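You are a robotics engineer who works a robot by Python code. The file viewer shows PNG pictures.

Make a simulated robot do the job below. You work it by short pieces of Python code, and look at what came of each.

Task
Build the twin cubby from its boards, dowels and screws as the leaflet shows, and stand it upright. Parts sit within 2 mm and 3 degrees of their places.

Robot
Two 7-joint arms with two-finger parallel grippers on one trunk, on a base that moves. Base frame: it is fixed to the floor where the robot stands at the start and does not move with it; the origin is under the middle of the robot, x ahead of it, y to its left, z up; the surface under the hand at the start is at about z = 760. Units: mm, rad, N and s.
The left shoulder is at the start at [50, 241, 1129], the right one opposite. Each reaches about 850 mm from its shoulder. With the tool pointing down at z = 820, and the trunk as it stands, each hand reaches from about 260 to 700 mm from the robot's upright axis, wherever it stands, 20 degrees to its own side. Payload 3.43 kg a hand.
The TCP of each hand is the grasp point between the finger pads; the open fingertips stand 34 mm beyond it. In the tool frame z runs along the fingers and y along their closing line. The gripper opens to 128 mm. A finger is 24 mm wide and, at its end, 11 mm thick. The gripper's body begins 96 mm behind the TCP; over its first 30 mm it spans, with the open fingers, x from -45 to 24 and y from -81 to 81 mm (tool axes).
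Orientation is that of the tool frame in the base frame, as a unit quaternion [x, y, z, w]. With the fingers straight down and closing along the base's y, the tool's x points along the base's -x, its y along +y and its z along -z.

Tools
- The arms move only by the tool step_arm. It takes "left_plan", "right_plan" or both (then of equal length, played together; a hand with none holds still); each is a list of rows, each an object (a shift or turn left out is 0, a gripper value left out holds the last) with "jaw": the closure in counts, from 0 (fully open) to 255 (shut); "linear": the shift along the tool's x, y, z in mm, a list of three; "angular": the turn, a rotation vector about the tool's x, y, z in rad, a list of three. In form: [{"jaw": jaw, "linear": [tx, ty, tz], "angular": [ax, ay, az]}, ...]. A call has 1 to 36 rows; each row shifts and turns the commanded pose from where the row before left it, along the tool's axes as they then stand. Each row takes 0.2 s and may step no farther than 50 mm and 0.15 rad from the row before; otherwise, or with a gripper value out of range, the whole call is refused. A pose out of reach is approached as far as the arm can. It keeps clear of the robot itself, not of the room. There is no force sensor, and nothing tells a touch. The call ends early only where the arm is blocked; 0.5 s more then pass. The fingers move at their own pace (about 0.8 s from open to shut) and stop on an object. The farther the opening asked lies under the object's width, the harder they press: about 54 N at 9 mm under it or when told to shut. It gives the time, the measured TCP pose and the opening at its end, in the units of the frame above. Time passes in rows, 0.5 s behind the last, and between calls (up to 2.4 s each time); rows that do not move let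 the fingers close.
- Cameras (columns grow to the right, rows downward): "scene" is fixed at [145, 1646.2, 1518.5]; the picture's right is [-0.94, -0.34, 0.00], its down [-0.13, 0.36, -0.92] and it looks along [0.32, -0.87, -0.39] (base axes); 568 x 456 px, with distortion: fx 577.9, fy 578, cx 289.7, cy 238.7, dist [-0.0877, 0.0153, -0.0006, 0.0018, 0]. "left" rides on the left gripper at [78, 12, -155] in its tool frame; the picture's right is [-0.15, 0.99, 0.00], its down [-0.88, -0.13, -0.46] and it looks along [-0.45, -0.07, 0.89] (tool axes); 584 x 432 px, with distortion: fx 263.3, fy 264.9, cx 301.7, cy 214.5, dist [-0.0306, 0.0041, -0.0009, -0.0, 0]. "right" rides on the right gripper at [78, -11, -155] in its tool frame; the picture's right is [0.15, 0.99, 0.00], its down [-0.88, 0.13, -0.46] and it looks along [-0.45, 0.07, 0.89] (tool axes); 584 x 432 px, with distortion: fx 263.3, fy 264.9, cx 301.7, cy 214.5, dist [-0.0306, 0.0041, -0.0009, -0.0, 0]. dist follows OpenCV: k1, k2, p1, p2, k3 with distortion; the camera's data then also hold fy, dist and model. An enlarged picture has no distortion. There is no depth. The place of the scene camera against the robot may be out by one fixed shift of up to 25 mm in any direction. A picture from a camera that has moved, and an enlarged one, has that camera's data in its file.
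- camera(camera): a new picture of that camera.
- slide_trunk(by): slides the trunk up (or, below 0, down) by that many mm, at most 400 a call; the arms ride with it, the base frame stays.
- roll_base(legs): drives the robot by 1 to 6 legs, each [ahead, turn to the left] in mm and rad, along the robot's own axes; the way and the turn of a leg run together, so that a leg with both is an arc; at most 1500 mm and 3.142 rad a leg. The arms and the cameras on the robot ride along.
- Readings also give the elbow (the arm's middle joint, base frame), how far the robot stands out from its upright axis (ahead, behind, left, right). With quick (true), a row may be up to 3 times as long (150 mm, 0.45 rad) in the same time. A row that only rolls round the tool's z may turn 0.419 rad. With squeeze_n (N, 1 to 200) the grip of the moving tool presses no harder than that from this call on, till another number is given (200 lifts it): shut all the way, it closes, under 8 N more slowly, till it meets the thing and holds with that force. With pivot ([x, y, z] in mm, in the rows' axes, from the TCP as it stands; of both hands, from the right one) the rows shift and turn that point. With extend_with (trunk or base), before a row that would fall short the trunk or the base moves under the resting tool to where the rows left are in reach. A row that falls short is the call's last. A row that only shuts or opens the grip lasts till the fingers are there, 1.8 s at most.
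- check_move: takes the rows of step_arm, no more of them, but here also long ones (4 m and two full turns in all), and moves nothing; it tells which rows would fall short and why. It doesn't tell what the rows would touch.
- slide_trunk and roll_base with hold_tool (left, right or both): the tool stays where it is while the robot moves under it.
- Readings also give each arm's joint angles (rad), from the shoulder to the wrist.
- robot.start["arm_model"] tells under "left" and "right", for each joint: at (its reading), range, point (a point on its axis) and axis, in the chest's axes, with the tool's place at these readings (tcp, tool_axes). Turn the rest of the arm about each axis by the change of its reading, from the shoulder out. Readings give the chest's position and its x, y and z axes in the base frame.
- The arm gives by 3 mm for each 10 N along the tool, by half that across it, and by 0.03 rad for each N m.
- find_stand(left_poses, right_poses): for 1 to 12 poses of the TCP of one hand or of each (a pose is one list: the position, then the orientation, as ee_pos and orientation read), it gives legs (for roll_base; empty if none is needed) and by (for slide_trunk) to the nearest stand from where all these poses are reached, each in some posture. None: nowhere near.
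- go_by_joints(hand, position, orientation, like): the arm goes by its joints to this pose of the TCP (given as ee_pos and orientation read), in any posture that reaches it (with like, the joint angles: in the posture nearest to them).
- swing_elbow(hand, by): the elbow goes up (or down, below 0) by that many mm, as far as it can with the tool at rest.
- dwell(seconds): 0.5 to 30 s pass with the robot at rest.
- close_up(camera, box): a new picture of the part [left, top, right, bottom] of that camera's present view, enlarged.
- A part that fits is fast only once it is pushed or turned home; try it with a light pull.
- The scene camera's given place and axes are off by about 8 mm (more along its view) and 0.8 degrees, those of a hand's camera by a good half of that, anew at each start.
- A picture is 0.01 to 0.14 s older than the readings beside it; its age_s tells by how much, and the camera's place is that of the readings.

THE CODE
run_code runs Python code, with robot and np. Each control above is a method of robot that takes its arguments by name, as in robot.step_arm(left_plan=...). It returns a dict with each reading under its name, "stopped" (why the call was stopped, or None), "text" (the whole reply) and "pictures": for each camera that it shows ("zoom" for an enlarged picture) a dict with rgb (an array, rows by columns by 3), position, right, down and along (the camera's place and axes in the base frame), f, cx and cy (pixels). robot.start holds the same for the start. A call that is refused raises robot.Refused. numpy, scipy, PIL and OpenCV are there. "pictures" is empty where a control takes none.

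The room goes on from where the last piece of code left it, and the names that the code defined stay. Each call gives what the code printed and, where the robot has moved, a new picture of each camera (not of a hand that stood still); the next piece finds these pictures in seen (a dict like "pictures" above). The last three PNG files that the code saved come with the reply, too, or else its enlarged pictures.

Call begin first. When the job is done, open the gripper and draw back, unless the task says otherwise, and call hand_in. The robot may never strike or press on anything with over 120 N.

Request:
begin()

```text
The code runs in /workdir/runs/start0.
time_s: 0.0
left_ee_pos: [428.3, 103.3, 1078.8]
left_orientation: [0.0, 1.0, 0.0, -0.001]
left_gripper_width: 128.3
left_joint angles: [1.965, 0.489, -1.489, 1.649, -1.194, 1.799, -1.923]
left_elbow: [311.0, 370.6, 1238.5]
right_ee_pos: [388.2, -329.0, 1046.3]
right_orientation: [0.001, 1.0, 0.001, 0.001]
right_gripper_width: 128.1
right_joint angles: [-0.398, 2.157, 0.616, 1.927, -1.021, 1.511, -2.508]
right_elbow: [136.1, -494.6, 1289.4]
trunk travel left (down, up): [-300.0, 101.0]
robot x, y, heading: [-4.2, 1.0, -0.0]
stands out: [473.0, 280.0, 430.0, 567.0]
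chest position: [0.8, 0.1, 1128.8]
chest axes: [[1.0, 0.0, 0.0], [0.0, 1.0, 0.0], [0.0, 0.0, 1.0]]
at 0 s; pictures: scene, right, left
```

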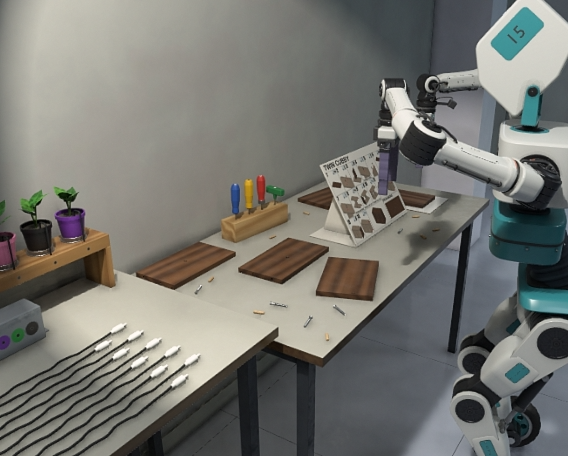

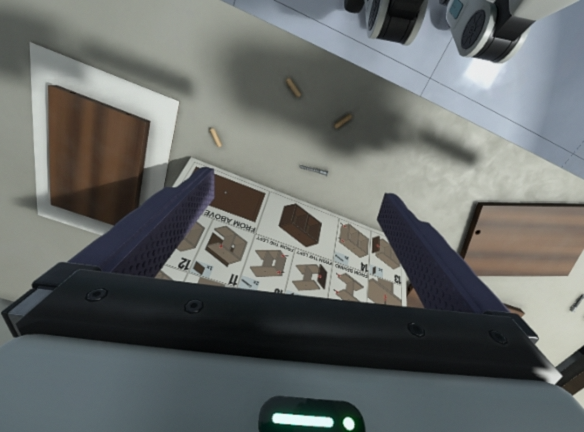

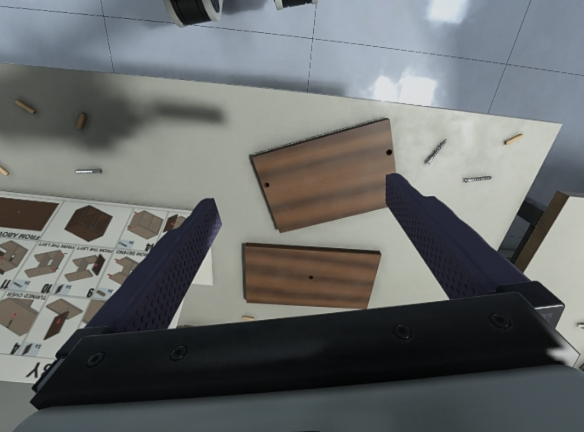

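```python
import json, time
print(robot.start.keys())
for k,v in robot.start.items():
    if k not in ('pictures',):
        print(k, v)
for c,p in robot.start['pictures'].items():
    print(c, {k:v for k,v in p.items() if k!='rgb'})
r=robot.close_up(camera='scene', box=[305,135,420,255])
print(r['text'])
```

```text
dict_keys(['stopped', 'text', 'time_s', 'left_ee_pos', 'left_orientation', 'left_gripper_width', 'left_joint angles', 'left_elbow', 'right_ee_pos', 'right_orientation', 'right_gripper_width', 'right_joint angles', 'right_elbow', 'trunk travel left (down, up)', 'robot x, y, heading', 'stands out', 'chest position', 'chest axes', 'pictures', 'arm_model'])
stopped None
text time_s: 0.0
left_ee_pos: [428.3, 103.3, 1078.8]
left_orientation: [0.0, 1.0, 0.0, -0.001]
left_gripper_width: 128.3
left_joint angles: [1.965, 0.489, -1.489, 1.649, -1.194, 1.799, -1.923]
left_elbow: [311.0, 370.6, 1238.5]
right_ee_pos: [388.2, -329.0, 1046.3]
right_orientation: [0.001, 1.0, 0.001, 0.001]
right_gripper_width: 128.1
right_joint angles: [-0.398, 2.157, 0.616, 1.927, -1.021, 1.511, -2.508]
right_elbow: [136.1, -494.6, 1289.4]
trunk travel left (down, up): [-300.0, 101.0]
robot x, y, heading: [-4.2, 1.0, -0.0]
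stands out: [473.0, 280.0, 430.0, 567.0]
chest position: [0.8, 0.1, 1128.8]
chest axes: [[1.0, 0.0, 0.0], [0.0, 1.0, 0.0], [0.0, 0.0, 1.0]]
time_s 0.0
left_ee_pos [428.3, 103.3, 1078.8]
left_orientation [0.0, 1.0, 0.0, -0.001]
left_gripper_width 128.3
left_joint angles [1.965, 0.489, -1.489, 1.649, -1.194, 1.799, -1.923]
left_elbow [311.0, 370.6, 1238.5]
right_ee_pos [388.2, -329.0, 1046.3]
right_orientation [0.001, 1.0, 0.001, 0.001]
right_gripper_width 128.1
right_joint angles [-0.398, 2.157, 0.616, 1.927, -1.021, 1.511, -2.508]
right_elbow [136.1, -494.6, 1289.4]
trunk travel left (down, up) [-300.0, 101.0]
robot x, y, heading [-4.2, 1.0, -0.0]
stands out [473.0, 280.0, 430.0, 567.0]
chest position [0.8, 0.1, 1128.8]
chest axes [[1.0, 0.0, 0.0], [0.0, 1.0, 0.0], [0.0, 0.0, 1.0]]
arm_model {'left': {'at': [1.96576, 0.48852, -1.48911, 1.64864, -1.19398, 1.80031, -1.92265], 'range': [[-1.15192, 2.96706], [-0.40143, 2.56563], [-2.56563, 2.56563], [0.03491, 2.51327], [-2.86234, 2.86234], [-2.00713, 2.00713], [-3.00197, 3.00197]], 'point': [[50.0, 176.8, 0.0], [50.0, 241.2, 0.0], [125.8, 284.8, 31.6], [310.7, 369.0, 110.4], [359.8, 289.3, 139.5], [428.3, 102.8, 186.1], [428.3, 102.8, 131.1]], 'axis': [[0.0, -1.0, 0.0], [-0.3848, 0.0, 0.923], [-0.8151, -0.4693, -0.3398], [0.4189, -0.0721, -0.9052], [-0.3357, 0.9139, -0.2281], [0.9386, 0.3449, 0.0004], [-0.0006, 0.0005, 1.0]], 'slides': [False, False, False, False, False, False, False], 'tcp': [428.4, 102.7, -49.9], 'tool_axes': [[-1.0, -0.0003, -0.0006], [-0.0003, 1.0, -0.0005], [0.0006, -0.0005, -1.0]]}, 'right': {'at': [-0.39794, 2.15775, 0.61558, 1.92737, -1.02014, 1.51111, -2.50734], 'range': [[-1.15192, 2.96706], [-0.40143, 2.56563], [-2.56563, 2.56563], [0.03491, 2.51327], [-2.86234, 2.86234], [-2.00713, 2.00713], [-3.00197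, 3.00197]], 'point': [[50.0, -176.7, 0.0], [50.0, -241.1, 0.0], [70.0, -318.6, 47.5], [135.3, -492.9, 160.8], [223.2, -449.6, 165.6], [387.4, -329.2, 153.4], [387.4, -329.2, 98.4]], 'axis': [[0.0, -1.0, 0.0], [-0.9219, 0.0, 0.3875], [0.2146, -0.8326, 0.5105], [-0.2688, 0.4522, 0.8505], [0.805, 0.5903, -0.0594], [-0.5914, 0.8064, -0.0004], [0.0005, -0.0002, -1.0]], 'slides': [False, False, False, False, False, False, False], 'tcp': [387.5, -329.2, -82.6], 'tool_axes': [[-1.0, 0.0016, -0.0005], [0.0016, 1.0, -0.0002], [0.0005, -0.0002, -1.0]]}}
scene {'position': array([ 145. , 1646.2, 1518.5]), 'right': array([-0.9391, -0.3438,  0.    ]), 'down': array([-0.1326,  0.3622, -0.9226]), 'along': array([ 0.3172, -0.8664, -0.3857]), 'f': 577.9, 'cx': 289.7, 'cy': 238.7, 'fy': 578.0, 'dist': array([-0.0877,  0.0153, -0.0006,  0.0018,  0.    ]), 'model': 'radial', 'age_s': 0.035}
right {'position': array([ 308.7, -341.6, 1202.2]), 'right': array([-1.445e-01,  9.896e-01,  2.000e-04]), 'down': array([0.8803, 0.1284, 0.4567]), 'along': array([ 0.4519,  0.0661, -0.8896]), 'f': 263.3, 'cx': 301.7, 'cy': 214.5, 'fy': 264.9, 'dist': array([-0.0306,  0.0041, -0.0009, -0.    ,  0.    ]), 'model': 'radial', 'age_s': 0.039}
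left {'position': array([ 350. ,  115.1, 1235.7]), 'right': array([ 1.461e-01,  9.893e-01, -7.000e-04]), 'down': array([ 0.8802, -0.1296,  0.4564]), 'along': array([ 0.4515, -0.0673, -0.8897]), 'f': 263.3, 'cx': 301.7, 'cy': 214.5, 'fy': 264.9, 'dist': array([-0.0306,  0.0041, -0.0009, -0.    ,  0.    ]), 'model': 'radial', 'age_s': 0.028}
3.75 times; it has an f, cx and cy of its own
at 0 s; pictures: 002_zoom.png
```

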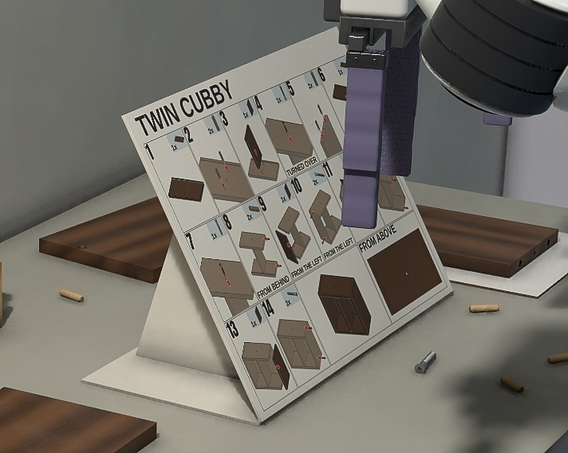

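```python
lib = r'''
import numpy as np, cv2, json, time
from scipy.spatial.transform import Rotation as Rot
from PIL import Image, ImageDraw
np.set_printoptions(precision=2, suppress=True, linewidth=160)
def unit(v):
    v=np.array(v,float); return v/np.linalg.norm(v)
def camR(p):
    return np.stack([p['right'],p['down'],p['along']],1).astype(float)
def camK(p):
    return np.array([[p['f'],0,p['cx']],[0,p.get('fy',p['f']),p['cy']],[0,0,1.]])
def camD(p):
    d=p.get('dist',None)
    return np.zeros(5) if d is None else np.array(d,float)
def ray(p,uv):
    uv=np.array(uv,float).reshape(-1,1,2)
    n=cv2.undistortPoints(uv,camK(p),camD(p)).reshape(-1,2)
    d=np.c_[n,np.ones(len(n))]@camR(p).T
    return d/np.linalg.norm(d,axis=1,keepdims=True)
def onz(p,uv,z):
    d=ray(p,uv); o=np.array(p['position'],float)
    t=(z-o[2])/d[:,2]
    r=o+d*t[:,None]
    return r[0] if np.array(uv).ndim==1 else r
def onplane(p,uv,p0,n):
    d=ray(p,uv); o=np.array(p['position'],float); n=np.array(n,float)
    t=((np.array(p0)-o)@n)/(d@n)
    r=o+d*t[:,None]
    return r[0] if np.array(uv).ndim==1 else r
def proj(p,X):
    X=np.array(X,float); one=X.ndim==1
    c=(X.reshape(-1,3)-np.array(p['position'],float))@camR(p)
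    x=c[:,0]/c[:,2]; y=c[:,1]/c[:,2]
    k1,k2,p1,p2,k3=camD(p); r2=x*x+y*y
    f=1+k1*r2+k2*r2*r2+k3*r2**3
    xd=x*f+2*p1*x*y+p2*(r2+2*x*x); yd=y*f+p1*(r2+2*y*y)+2*p2*x*y
    K=camK(p)
    uv=np.c_[K[0,0]*xd+K[0,2],K[1,1]*yd+K[1,2]]
    uv[c[:,2]<=1]=-1e4
    return uv[0] if one else uv
def tri(obs):
    A=np.zeros((3,3)); b=np.zeros(3)
    for p,uv in obs:
        d=ray(p,uv)[0]; M=np.eye(3)-np.outer(d,d); A+=M; b+=M@np.array(p['position'],float)
    X=np.linalg.solve(A,b)
    res=[np.linalg.norm(np.cross(ray(p,uv)[0],X-np.array(p['position']))) for p,uv in obs]
    return X,np.array(res)
def save(name,im):
    Image.fromarray(np.ascontiguousarray(im).astype(np.uint8)).save(name)
def rectify(p,o,ex,ey,w,h,s):
    # picture of the plane o+ex*i/s+ey*j/s
    i,j=np.meshgrid(np.arange(int(w*s)),np.arange(int(h*s)))
    X=np.array(o,float)+i[...,None]/s*np.array(ex,float)+j[...,None]/s*np.array(ey,float)
    uv=proj(p,X.reshape(-1,3)).reshape(i.shape+(2,)).astype(np.float32)
    return cv2.remap(np.ascontiguousarray(p['rgb']),uv[...,0],uv[...,1],cv2.INTER_CUBIC)
def ortho(p,x0,x1,y0,y1,z,s=2,grid=50):
    # up = +x, left = +y
    im=rectify(p,[x1,y1,z],[0,-1,0],[-1,0,0],y1-y0,x1-x0,s)
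    if grid:
        im=im.copy()
        for x in np.arange(np.ceil(x0/grid)*grid,x1,grid):
            v=int(round((x1-x)*s)); cv2.line(im,(0,v),(8,v),(255,255,0),1); cv2.putText(im,str(int(x)),(10,v+4),0,0.38,(255,255,0),1)
            for y in np.arange(np.ceil(y0/grid)*grid,y1,grid):
                u=int(round((y1-y)*s)); cv2.drawMarker(im,(u,v),(0,255,255),cv2.MARKER_CROSS,5,1)
        for y in np.arange(np.ceil(y0/grid)*grid,y1,grid):
            u=int(round((y1-y)*s)); cv2.line(im,(u,0),(u,8),(255,255,0),1); cv2.putText(im,str(int(y)),(u-12,20),0,0.38,(255,255,0),1)
    return im
'''
open('/workdir/lib0.py','w').write(lib)
exec(lib)
S0=robot.start['pictures']
save('a.png',ortho(S0['left'],200,900,-300,600,760,1))
save('b.png',ortho(S0['right'],200,900,-800,200,760,1))
save('c.png',ortho(S0['scene'],200,1100,-800,800,760,0.7,100))
```

```text
at 0 s; pictures: a.png, b.png, c.png
```

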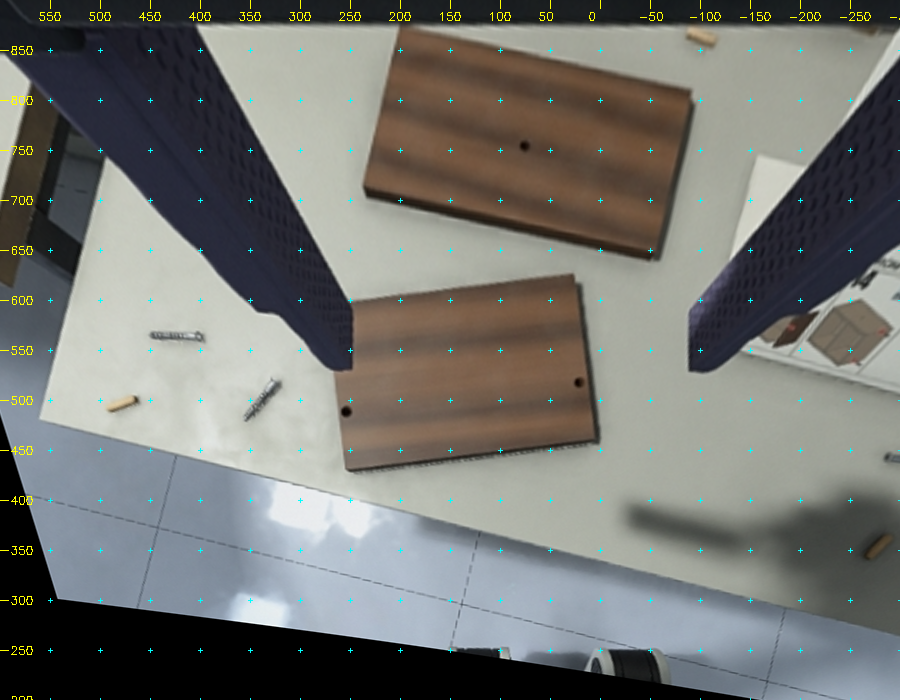

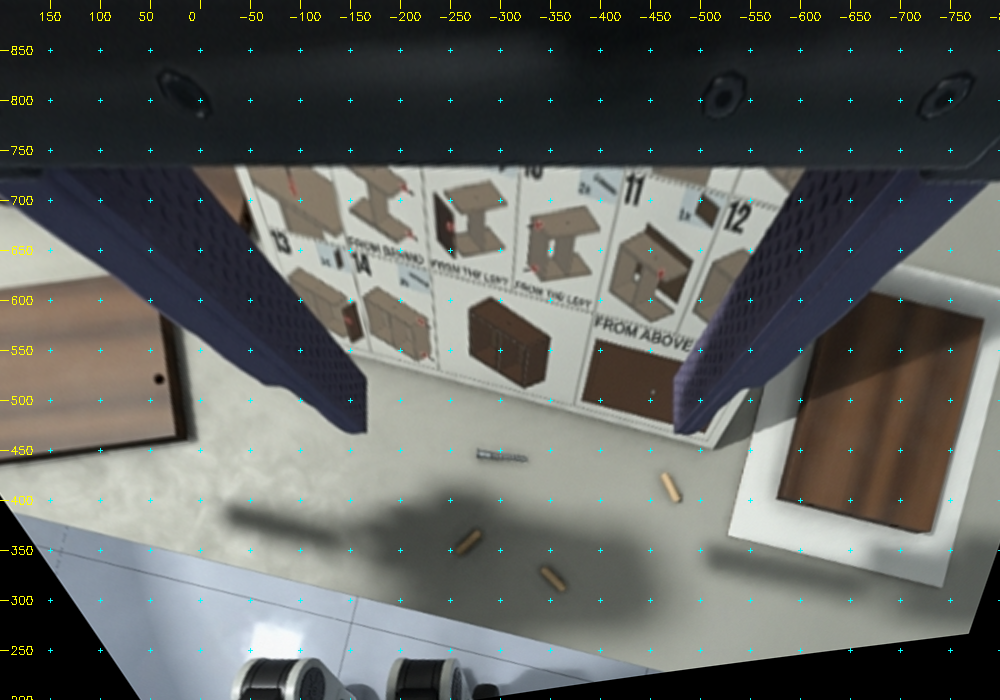

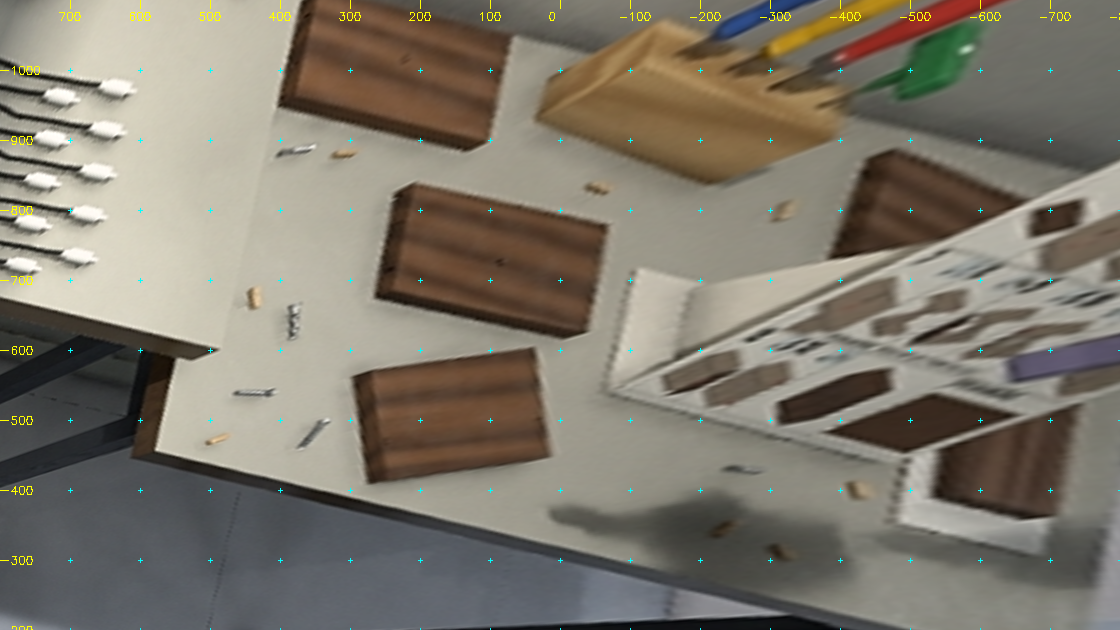

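```python
lib1 = r'''
st={}
def upd(r):
    for k,v in r.items():
        if k not in ('pictures','text'): st[k]=v
    if r.get('stopped'): print('STOPPED:',r['stopped'])
    return r
def pose(h):
    return np.array(st[h+'_ee_pos'],float), Rot.from_quat(st[h+'_orientation']).as_matrix()
def Rz(a): return Rot.from_euler('z',a,degrees=True).as_matrix()
def Ry(a): return Rot.from_euler('y',a,degrees=True).as_matrix()
def Rx(a): return Rot.from_euler('x',a,degrees=True).as_matrix()
RD=np.diag([-1.,1,-1])
def quat(R): return Rot.from_matrix(R).as_quat().tolist()
def rotvec(R): return Rot.from_matrix(R).as_rotvec()
def rv(v): return Rot.from_rotvec(v).as_matrix()
def mkR(z,y):
    z=unit(z); y=np.array(y,float); y=unit(y-z*(y@z)); return np.stack([np.cross(y,z),y,z],1)
def rows_between(p0,R0,p1,R1,ls=40,as_=0.13,n=None,jaw=None):
    w=rotvec(R0.T@R1); d=np.array(p1,float)-p0
    if n is None: n=max(1,int(np.ceil(max(np.linalg.norm(d)/ls,np.linalg.norm(w)/as_))))
    rows=[]; R=R0.copy()
    for i in range(n):
        row={'linear':(R.T@d/n).tolist(),'angular':(w/n).tolist()}
        if jaw is not None: row['jaw']=int(jaw)
        rows.append(row); R=R@rv(w/n)
    return rows
def show(h=None):
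    for hh in ([h] if h else ['left','right']):
        p,R=pose(hh)
        print(hh,'p',p,'z',R[:,2].round(3).tolist(),'y',R[:,1].round(3).tolist(),'w',st[hh+'_gripper_width'],'q',st[hh+'_joint angles'],'elb',st[hh+'_elbow'])
def pic(c):
    r=robot.camera(camera=c); return r['pictures'][c]
def zoom(c,box):
    r=robot.close_up(camera=c,box=[int(b) for b in box]); return r['pictures']['zoom']
'''
open('/workdir/lib1.py','w').write(lib1)
exec(lib1)
upd(robot.start)
p0,R0=pose('right')
Rt=Rz(-14)@Ry(-42)@RD
print(Rt)
pt=np.array([385,-285,1075.])
rows=rows_between(p0,R0,pt,Rt)
print(robot.check_move(right_plan=rows)['text'])
r=upd(robot.step_arm(right_plan=rows)); print(r['text']); show()
```

```text
[[-0.72  0.24  0.65]
 [ 0.18  0.97 -0.16]
 [-0.67  0.   -0.74]]
every row is in reach
time_s: 1.7
left_ee_pos: [428.3, 103.0, 1078.8]
left_orientation: [0.0, 1.0, 0.0, -0.001]
left_gripper_width: 128.3
left_joint angles: [1.965, 0.489, -1.489, 1.648, -1.194, 1.799, -1.923]
left_elbow: [311.0, 370.6, 1238.5]
right_ee_pos: [385.6, -287.5, 1072.5]
right_orientation: [0.108, 0.934, -0.042, 0.337]
right_gripper_width: 128.1
right_joint angles: [-0.079, 2.089, 0.581, 2.513, -1.59, 1.276, -1.682]
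right_elbow: [81.3, -503.4, 1291.1]
right joints allow a turn about the tool's z of: [4.538, -1.222]
trunk travel left (down, up): [-300.0, 101.0]
robot x, y, heading: [-4.2, 1.0, -0.0]
stands out: [473.0, 280.0, 430.0, 573.0]
chest position: [0.8, -0.2, 1128.8]
chest axes: [[1.0, 0.0, 0.0], [0.0, 1.0, 0.0004], [0.0, -0.0004, 1.0]]
left p [ 428.3  103.  1078.8] z [-0.002, 0.0, -1.0] y [0.0, 1.0, 0.0] w 128.3 q [1.965, 0.489, -1.489, 1.648, -1.194, 1.799, -1.923] elb [311.0, 370.6, 1238.5]
right p [ 385.6 -287.5 1072.5] z [0.621, -0.151, -0.769] y [0.23, 0.973, -0.006] w 128.1 q [-0.079, 2.089, 0.581, 2.513, -1.59, 1.276, -1.682] elb [81.3, -503.4, 1291.1]
at 2 s; pictures: scene, right
```

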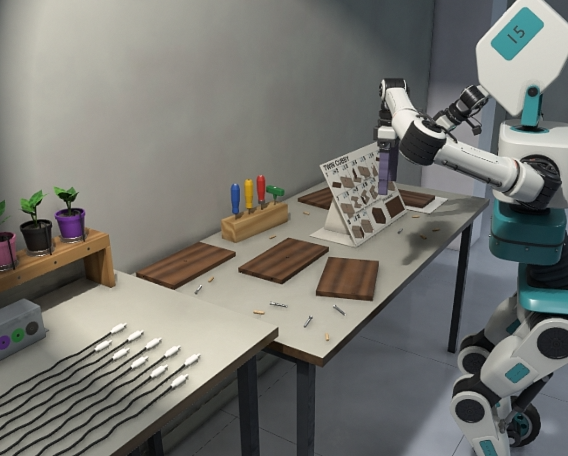

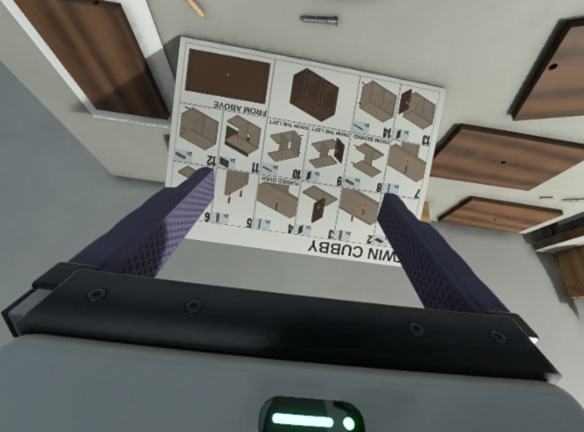

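```python
p0,R0=pose('right')
Rt=Rz(-14)@Ry(-42)@RD
pt=np.array([490,-312,1100.])
rows=rows_between(p0,R0,pt,Rt)
r=upd(robot.step_arm(right_plan=rows)); show('right')
print(r['pictures'].keys())
```

```text
right p [ 489.6 -312.  1099.2] z [0.645, -0.159, -0.747] y [0.238, 0.971, -0.001] w 128.1 q [-0.297, 2.21, 0.606, 2.154, -1.641, 1.126, -1.859] elb [123.8, -483.1, 1308.8]
dict_keys([])
at 3 s; pictures: scene, right
```

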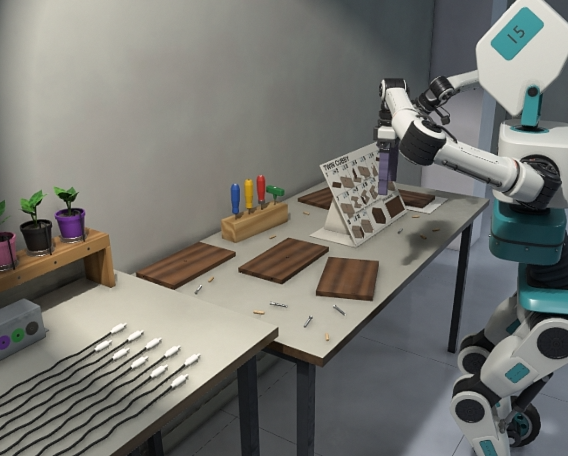

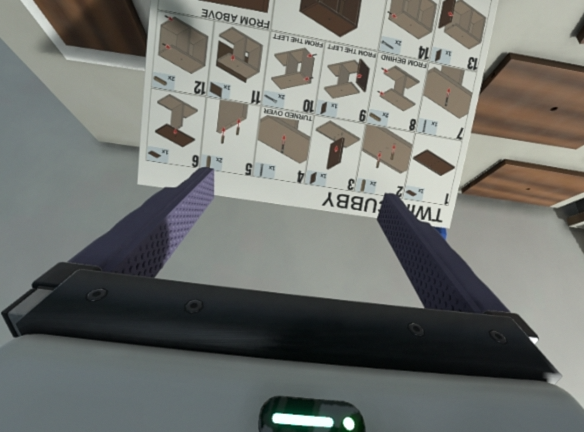

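```python
def rot180(p): return p['rgb'][::-1,::-1]
def big(im,s=1.6): return cv2.resize(np.ascontiguousarray(im),None,fx=s,fy=s,interpolation=cv2.INTER_CUBIC)
LZ=[]
for n,b in zip('abc',[[355,118,470,208],[252,105,367,195],[140,90,255,180]]):
    z=zoom('right',b); LZ.append(z); save(n+'.png',big(rot180(z),1.8))
```

```text
at 3 s; pictures: a.png, b.png, c.png
```

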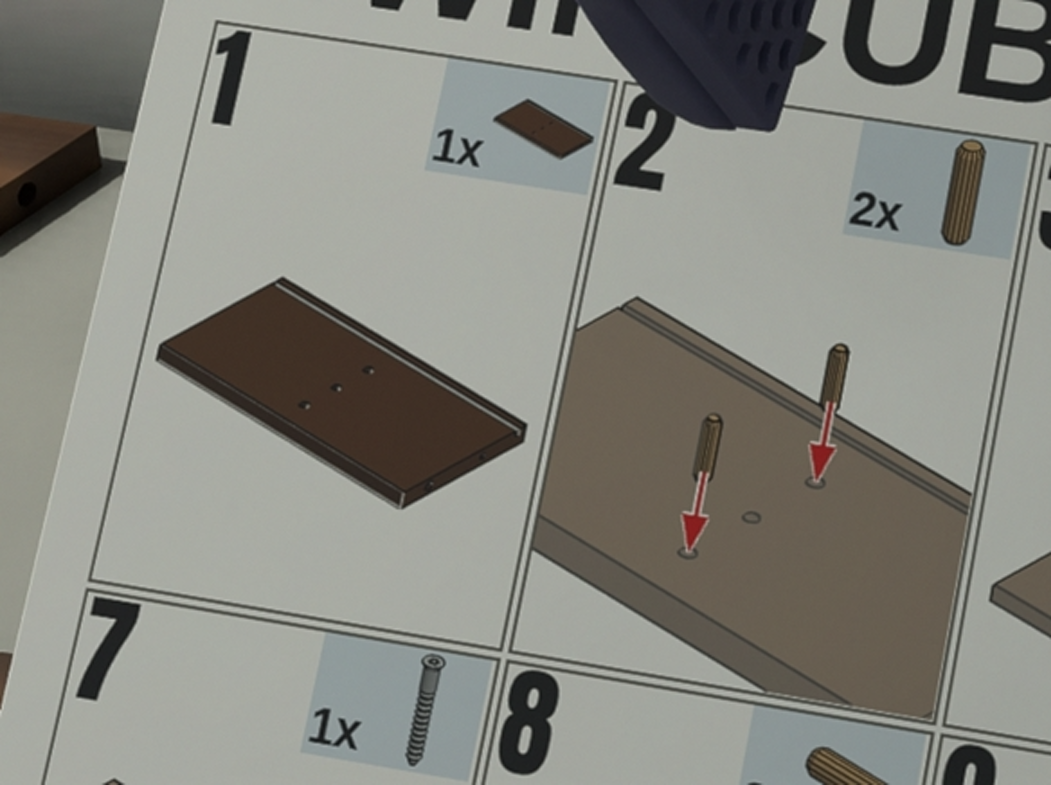

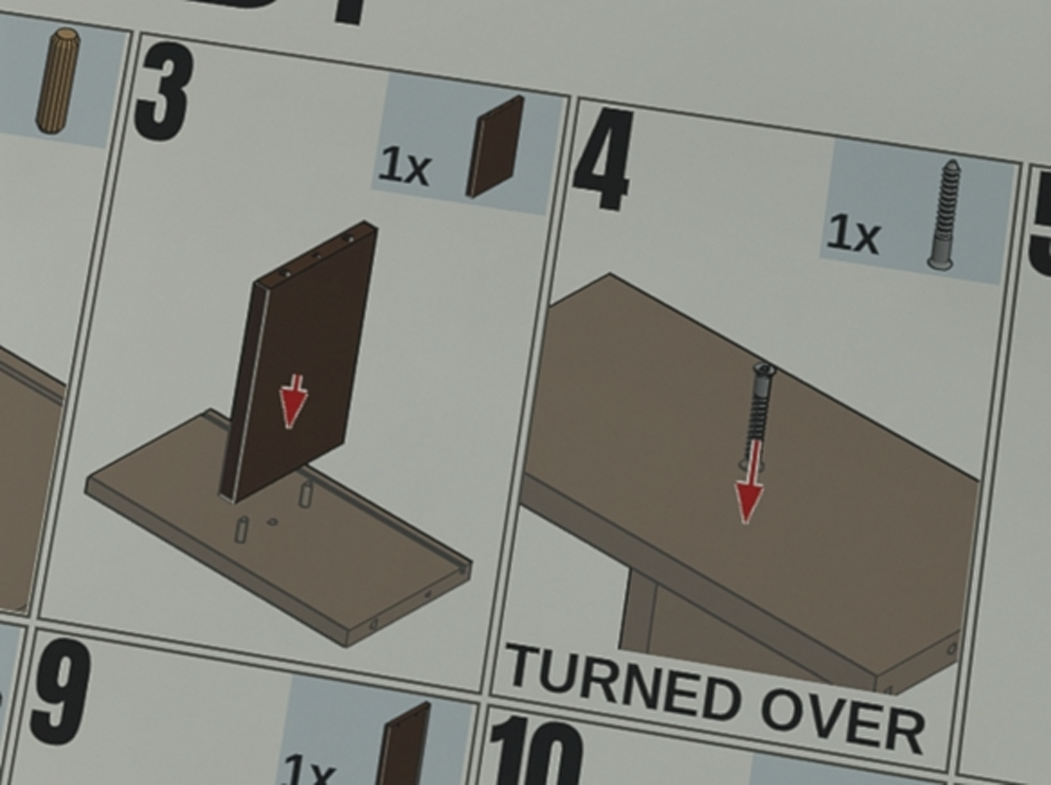

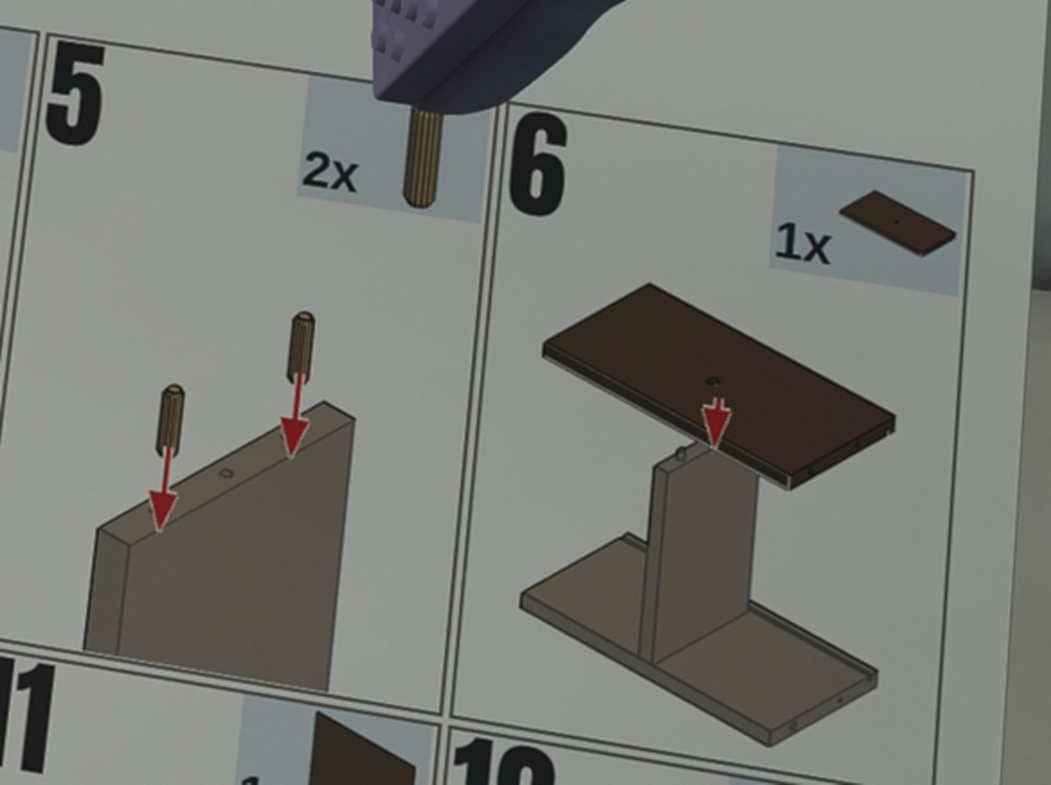

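```python
for n,b in zip('abc',[[365,45,485,135],[258,33,378,123],[143,17,268,110]]):
    z=zoom('right',b); LZ.append(z); save(n+'.png',big(rot180(z),1.8))
```

```text
at 3 s; pictures: a.png, b.png, c.png
```

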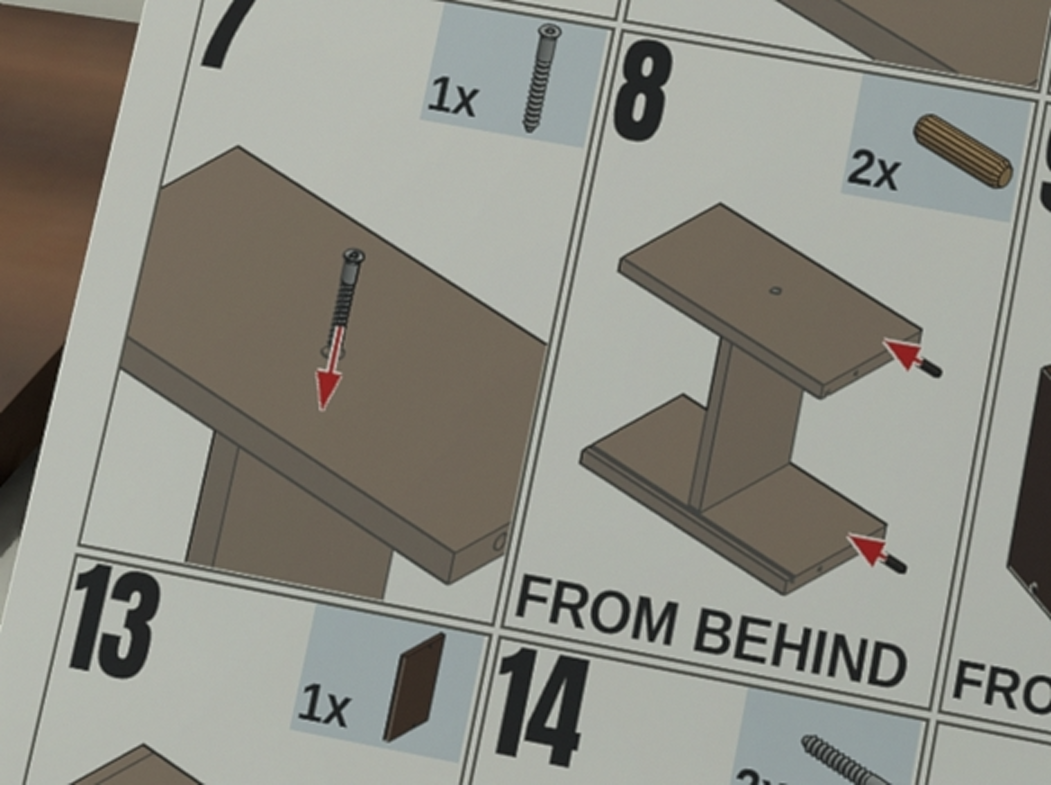

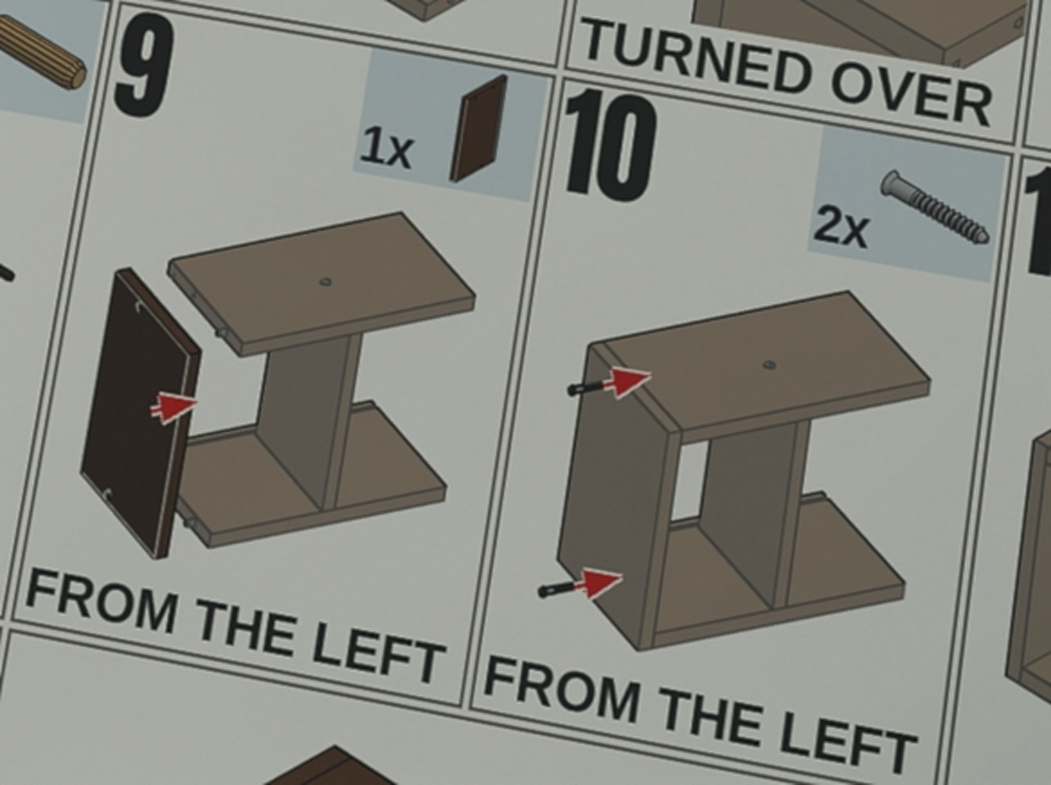

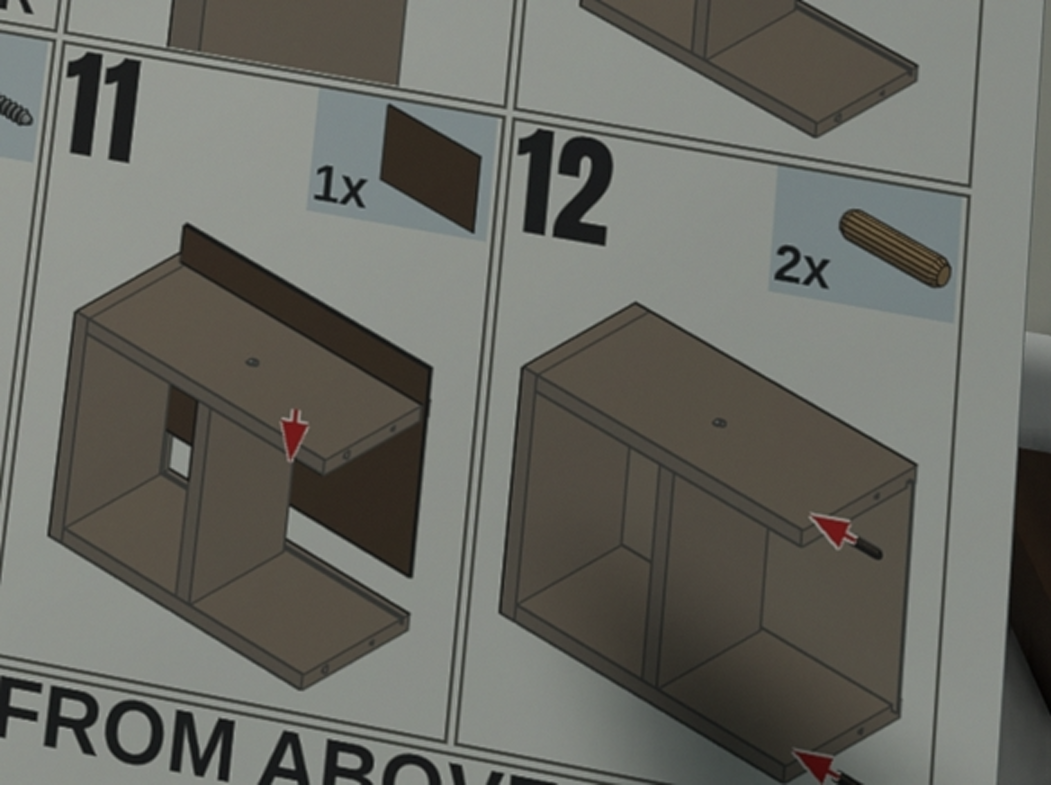

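```python
p0,R0=pose('right')
Rt=Rz(-14)@Ry(-30)@RD
pt=np.array([445,-300,1030.])
rows=rows_between(p0,R0,pt,Rt)
r=upd(robot.step_arm(right_plan=rows)); show('right')
```

```text
right p [ 445.3 -300.  1030.3] z [0.488, -0.127, -0.864] y [0.247, 0.969, -0.003] w 128.1 q [-0.353, 2.197, 0.557, 2.248, -1.564, 1.129, -1.817] elb [130.5, -484.9, 1302.7]
at 4 s; pictures: scene, right
```

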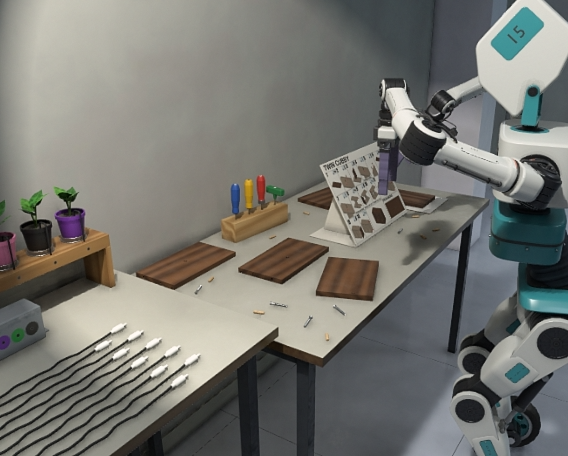

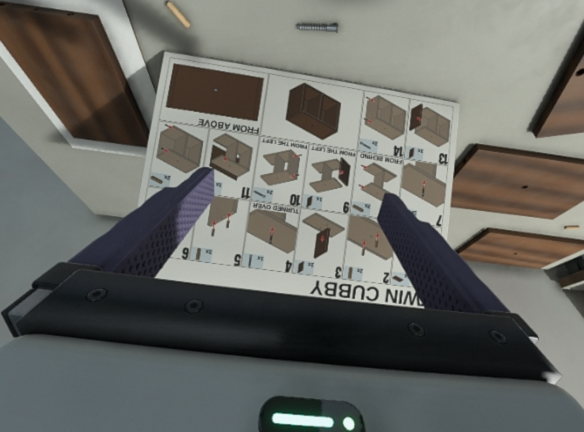

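```python
for n,b in zip('abc',[[358,85,458,168],[260,70,368,155],[155,52,272,140]]):
    z=zoom('right',b); LZ.append(z); save(n+'.png',big(np.clip(rot180(z)*1.0,0,255),1.8))
```

```text
at 4 s; pictures: a.png, b.png, c.png
```

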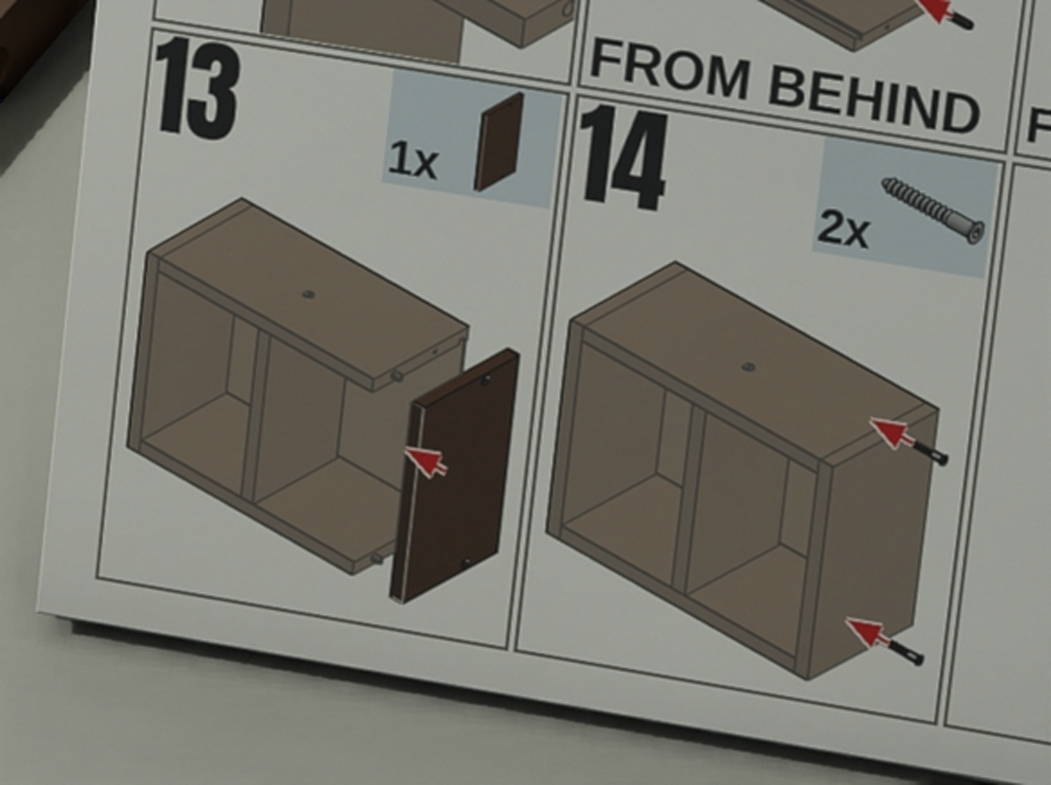

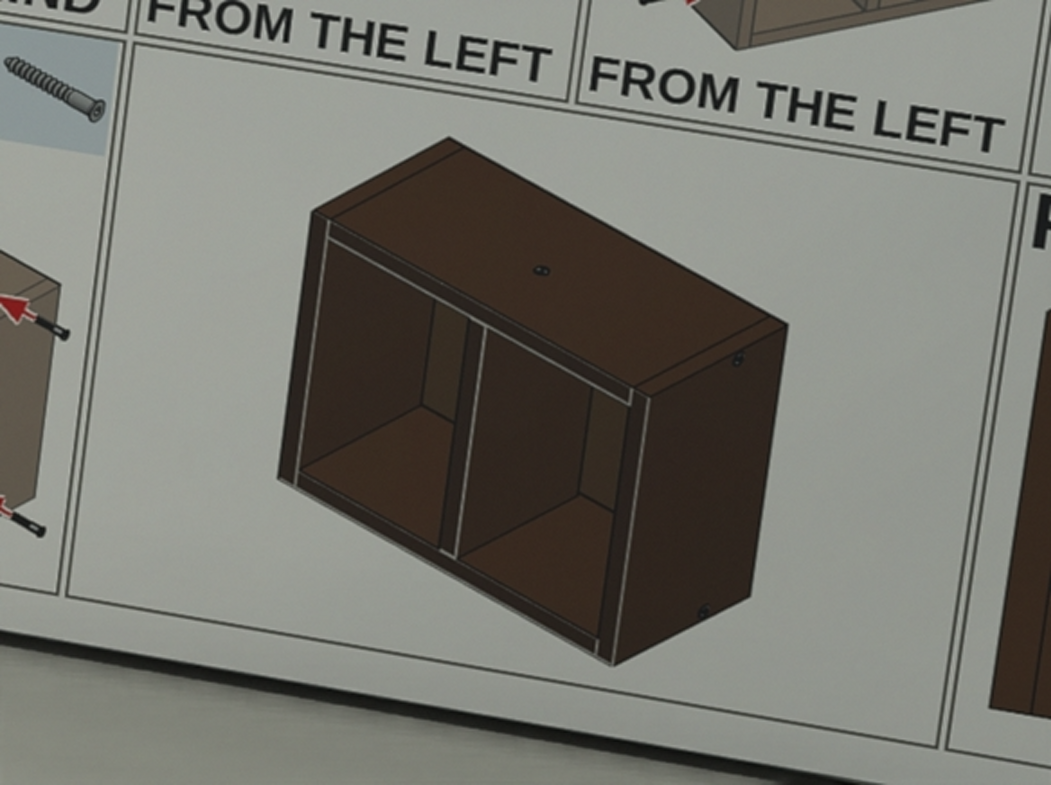

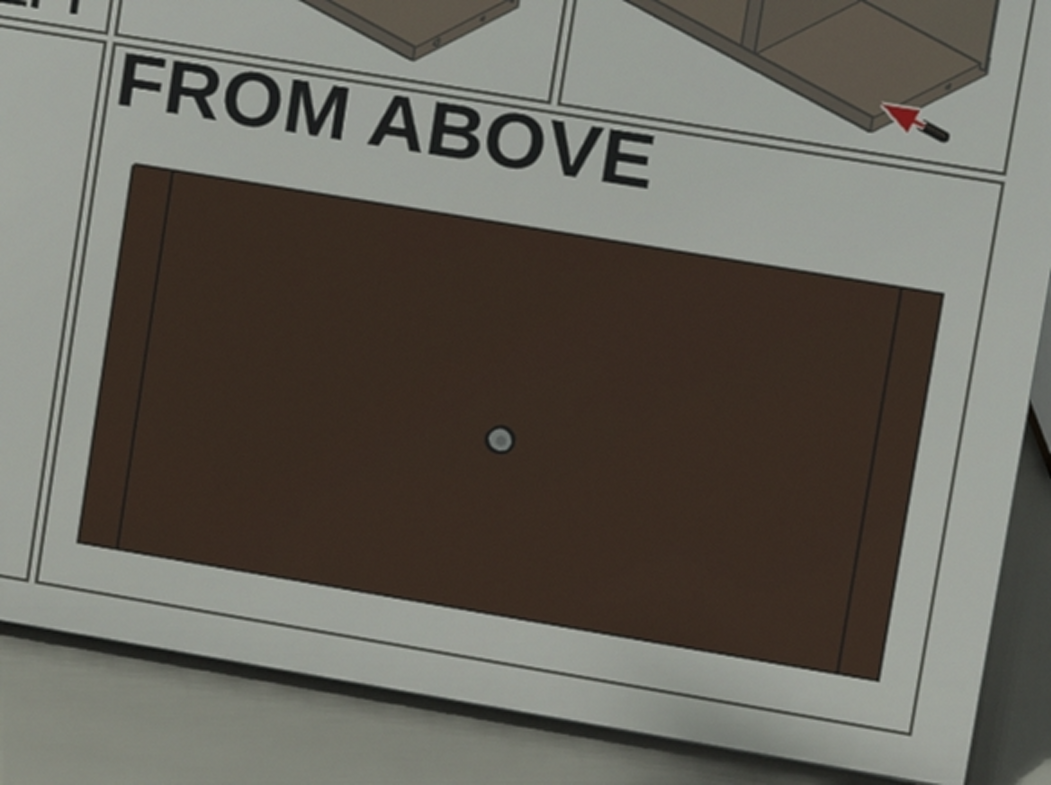

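```python
for n,b in zip('abc',[[205,165,305,250],[130,225,400,370],[400,200,568,456]]):
    z=zoom('scene',b); save(n+'.png',big(z['rgb'],1.8))
```

```text
at 4 s; pictures: a.png, b.png, c.png
```

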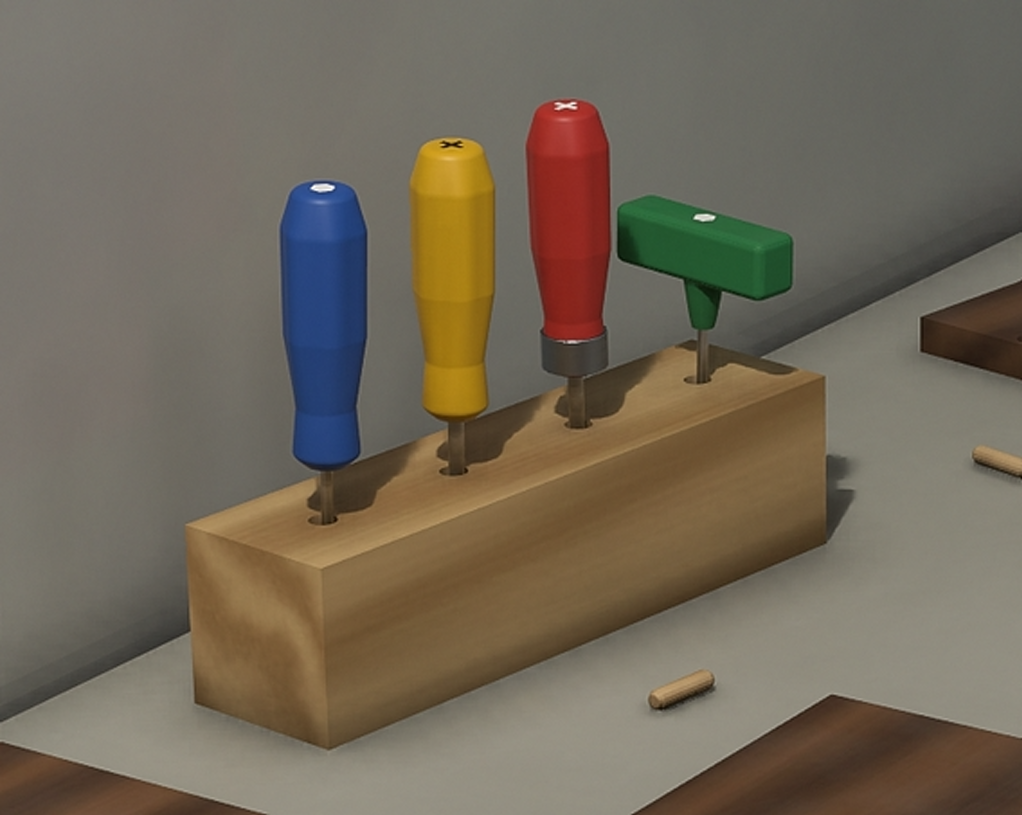

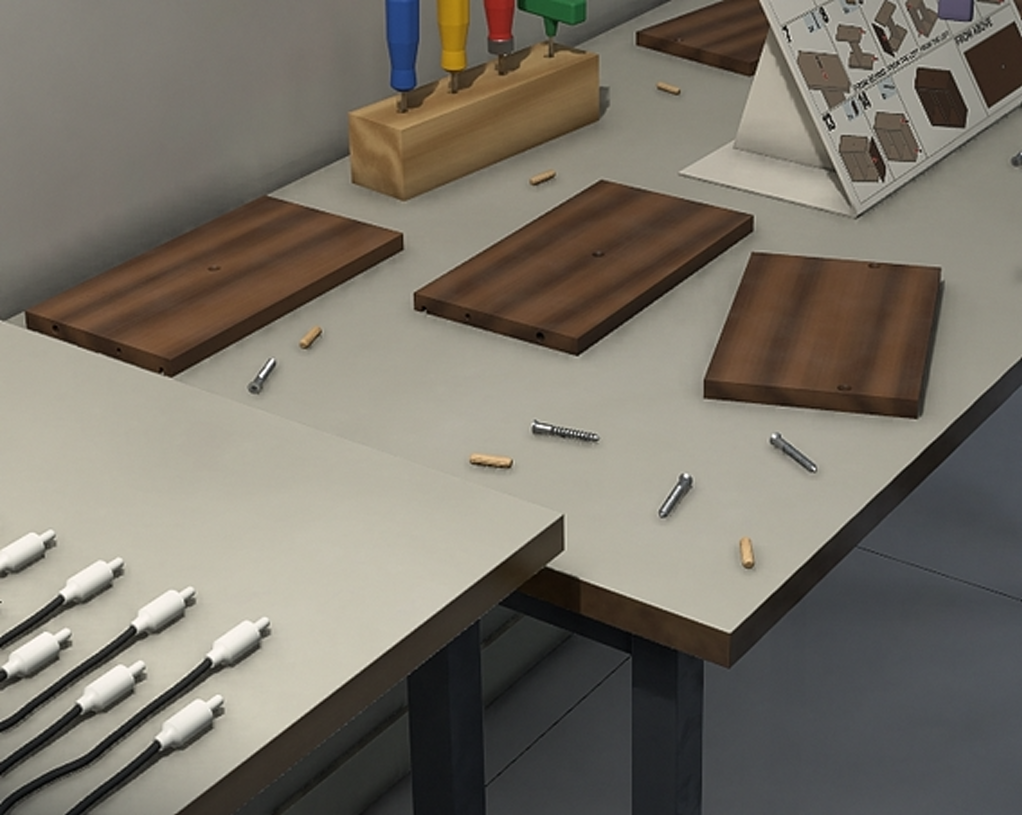

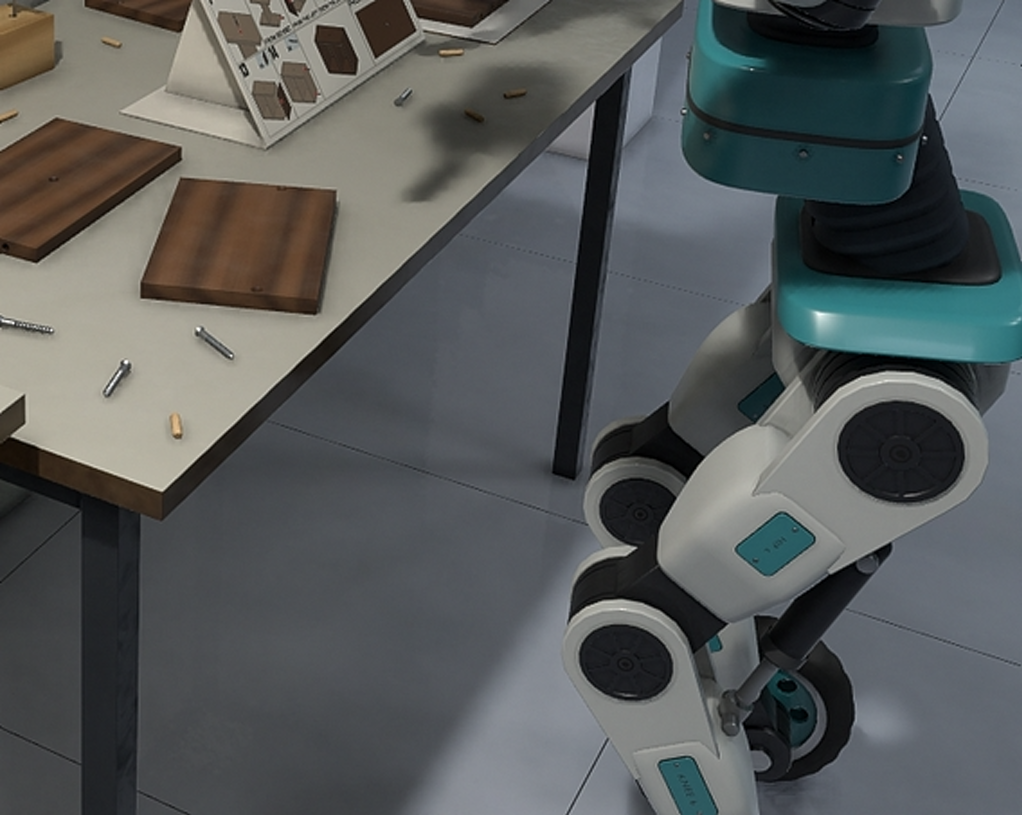

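```python
lib2 = r'''
def send(h,rows,**kw):
    r=None
    for i in range(0,len(rows),36):
        r=upd(robot.step_arm(**{h+'_plan':rows[i:i+36]},**kw))
        if r.get('stopped'): print(r['text']); break
    return r
def err(h,p,R):
    p1,R1=pose(h); return np.array(p,float)-p1, np.degrees(rotvec(R@R1.T))
def move(h,p,R=None,jaw=None,ls=40,as_=0.13,n=None,verbose=True,**kw):
    p0,R0=pose(h)
    if R is None: R=R0
    rows=rows_between(p0,R0,np.array(p,float),R,ls,as_,n,jaw)
    r=send(h,rows,**kw)
    e,a=err(h,p,R)
    if verbose or np.linalg.norm(e)>4 or np.linalg.norm(a)>1.5: print(h,'move err',e,a,'t',st['time_s'])
    return r
def chk(h,*poses):
    p0,R0=pose(h); rows=[]
    for p,R in poses:
        rows+=rows_between(p0,R0,np.array(p,float),R,60,0.25); p0,R0=np.array(p,float),R
    t=robot.check_move(**{h+'_plan':rows})['text']
    return t
'''
open('/workdir/lib2.py','w').write(lib2)
exec(lib2)
t0=time.time()
move('right',[470,-380,1150],Rz(-14)@Ry(-25)@RD)
move('right',[540,-560,1150],Rz(-14)@Ry(-15)@RD)
print(chk('left',([640,200,1120],Rz(-14)@Ry(-25)@RD)))
move('left',[640,200,1120],Rz(-14)@Ry(-25)@RD)
show(); print(time.time()-t0)
```

```text
right move err [-1.1 -0.6 -0.5] [-0.25 -0.06 -0.16] t 5.1
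right move err [  5.6 -14.5  -1.9] [0.18 0.73 0.26] t 6.8
every row is in reach
left move err [ 1.2  1.2 -0.2] [-0.16 -0.07 -0.03] t 8.6
left p [ 638.8  198.8 1120.2] z [0.409, -0.099, -0.907] y [0.241, 0.97, 0.002] w 128.3 q [1.923, 0.524, -1.487, 1.138, -1.566, 1.529, -2.754] elb [310.7, 378.9, 1225.3]
right p [ 534.5 -545.1 1152.3] z [0.265, -0.067, -0.962] y [0.244, 0.97, 0.0] w 128.1 q [-0.833, 2.199, 1.147, 0.885, -1.408, 1.707, -3.012] elb [200.3, -483.7, 1253.9]
3.795081615447998
at 9 s; pictures: scene, right, left
```

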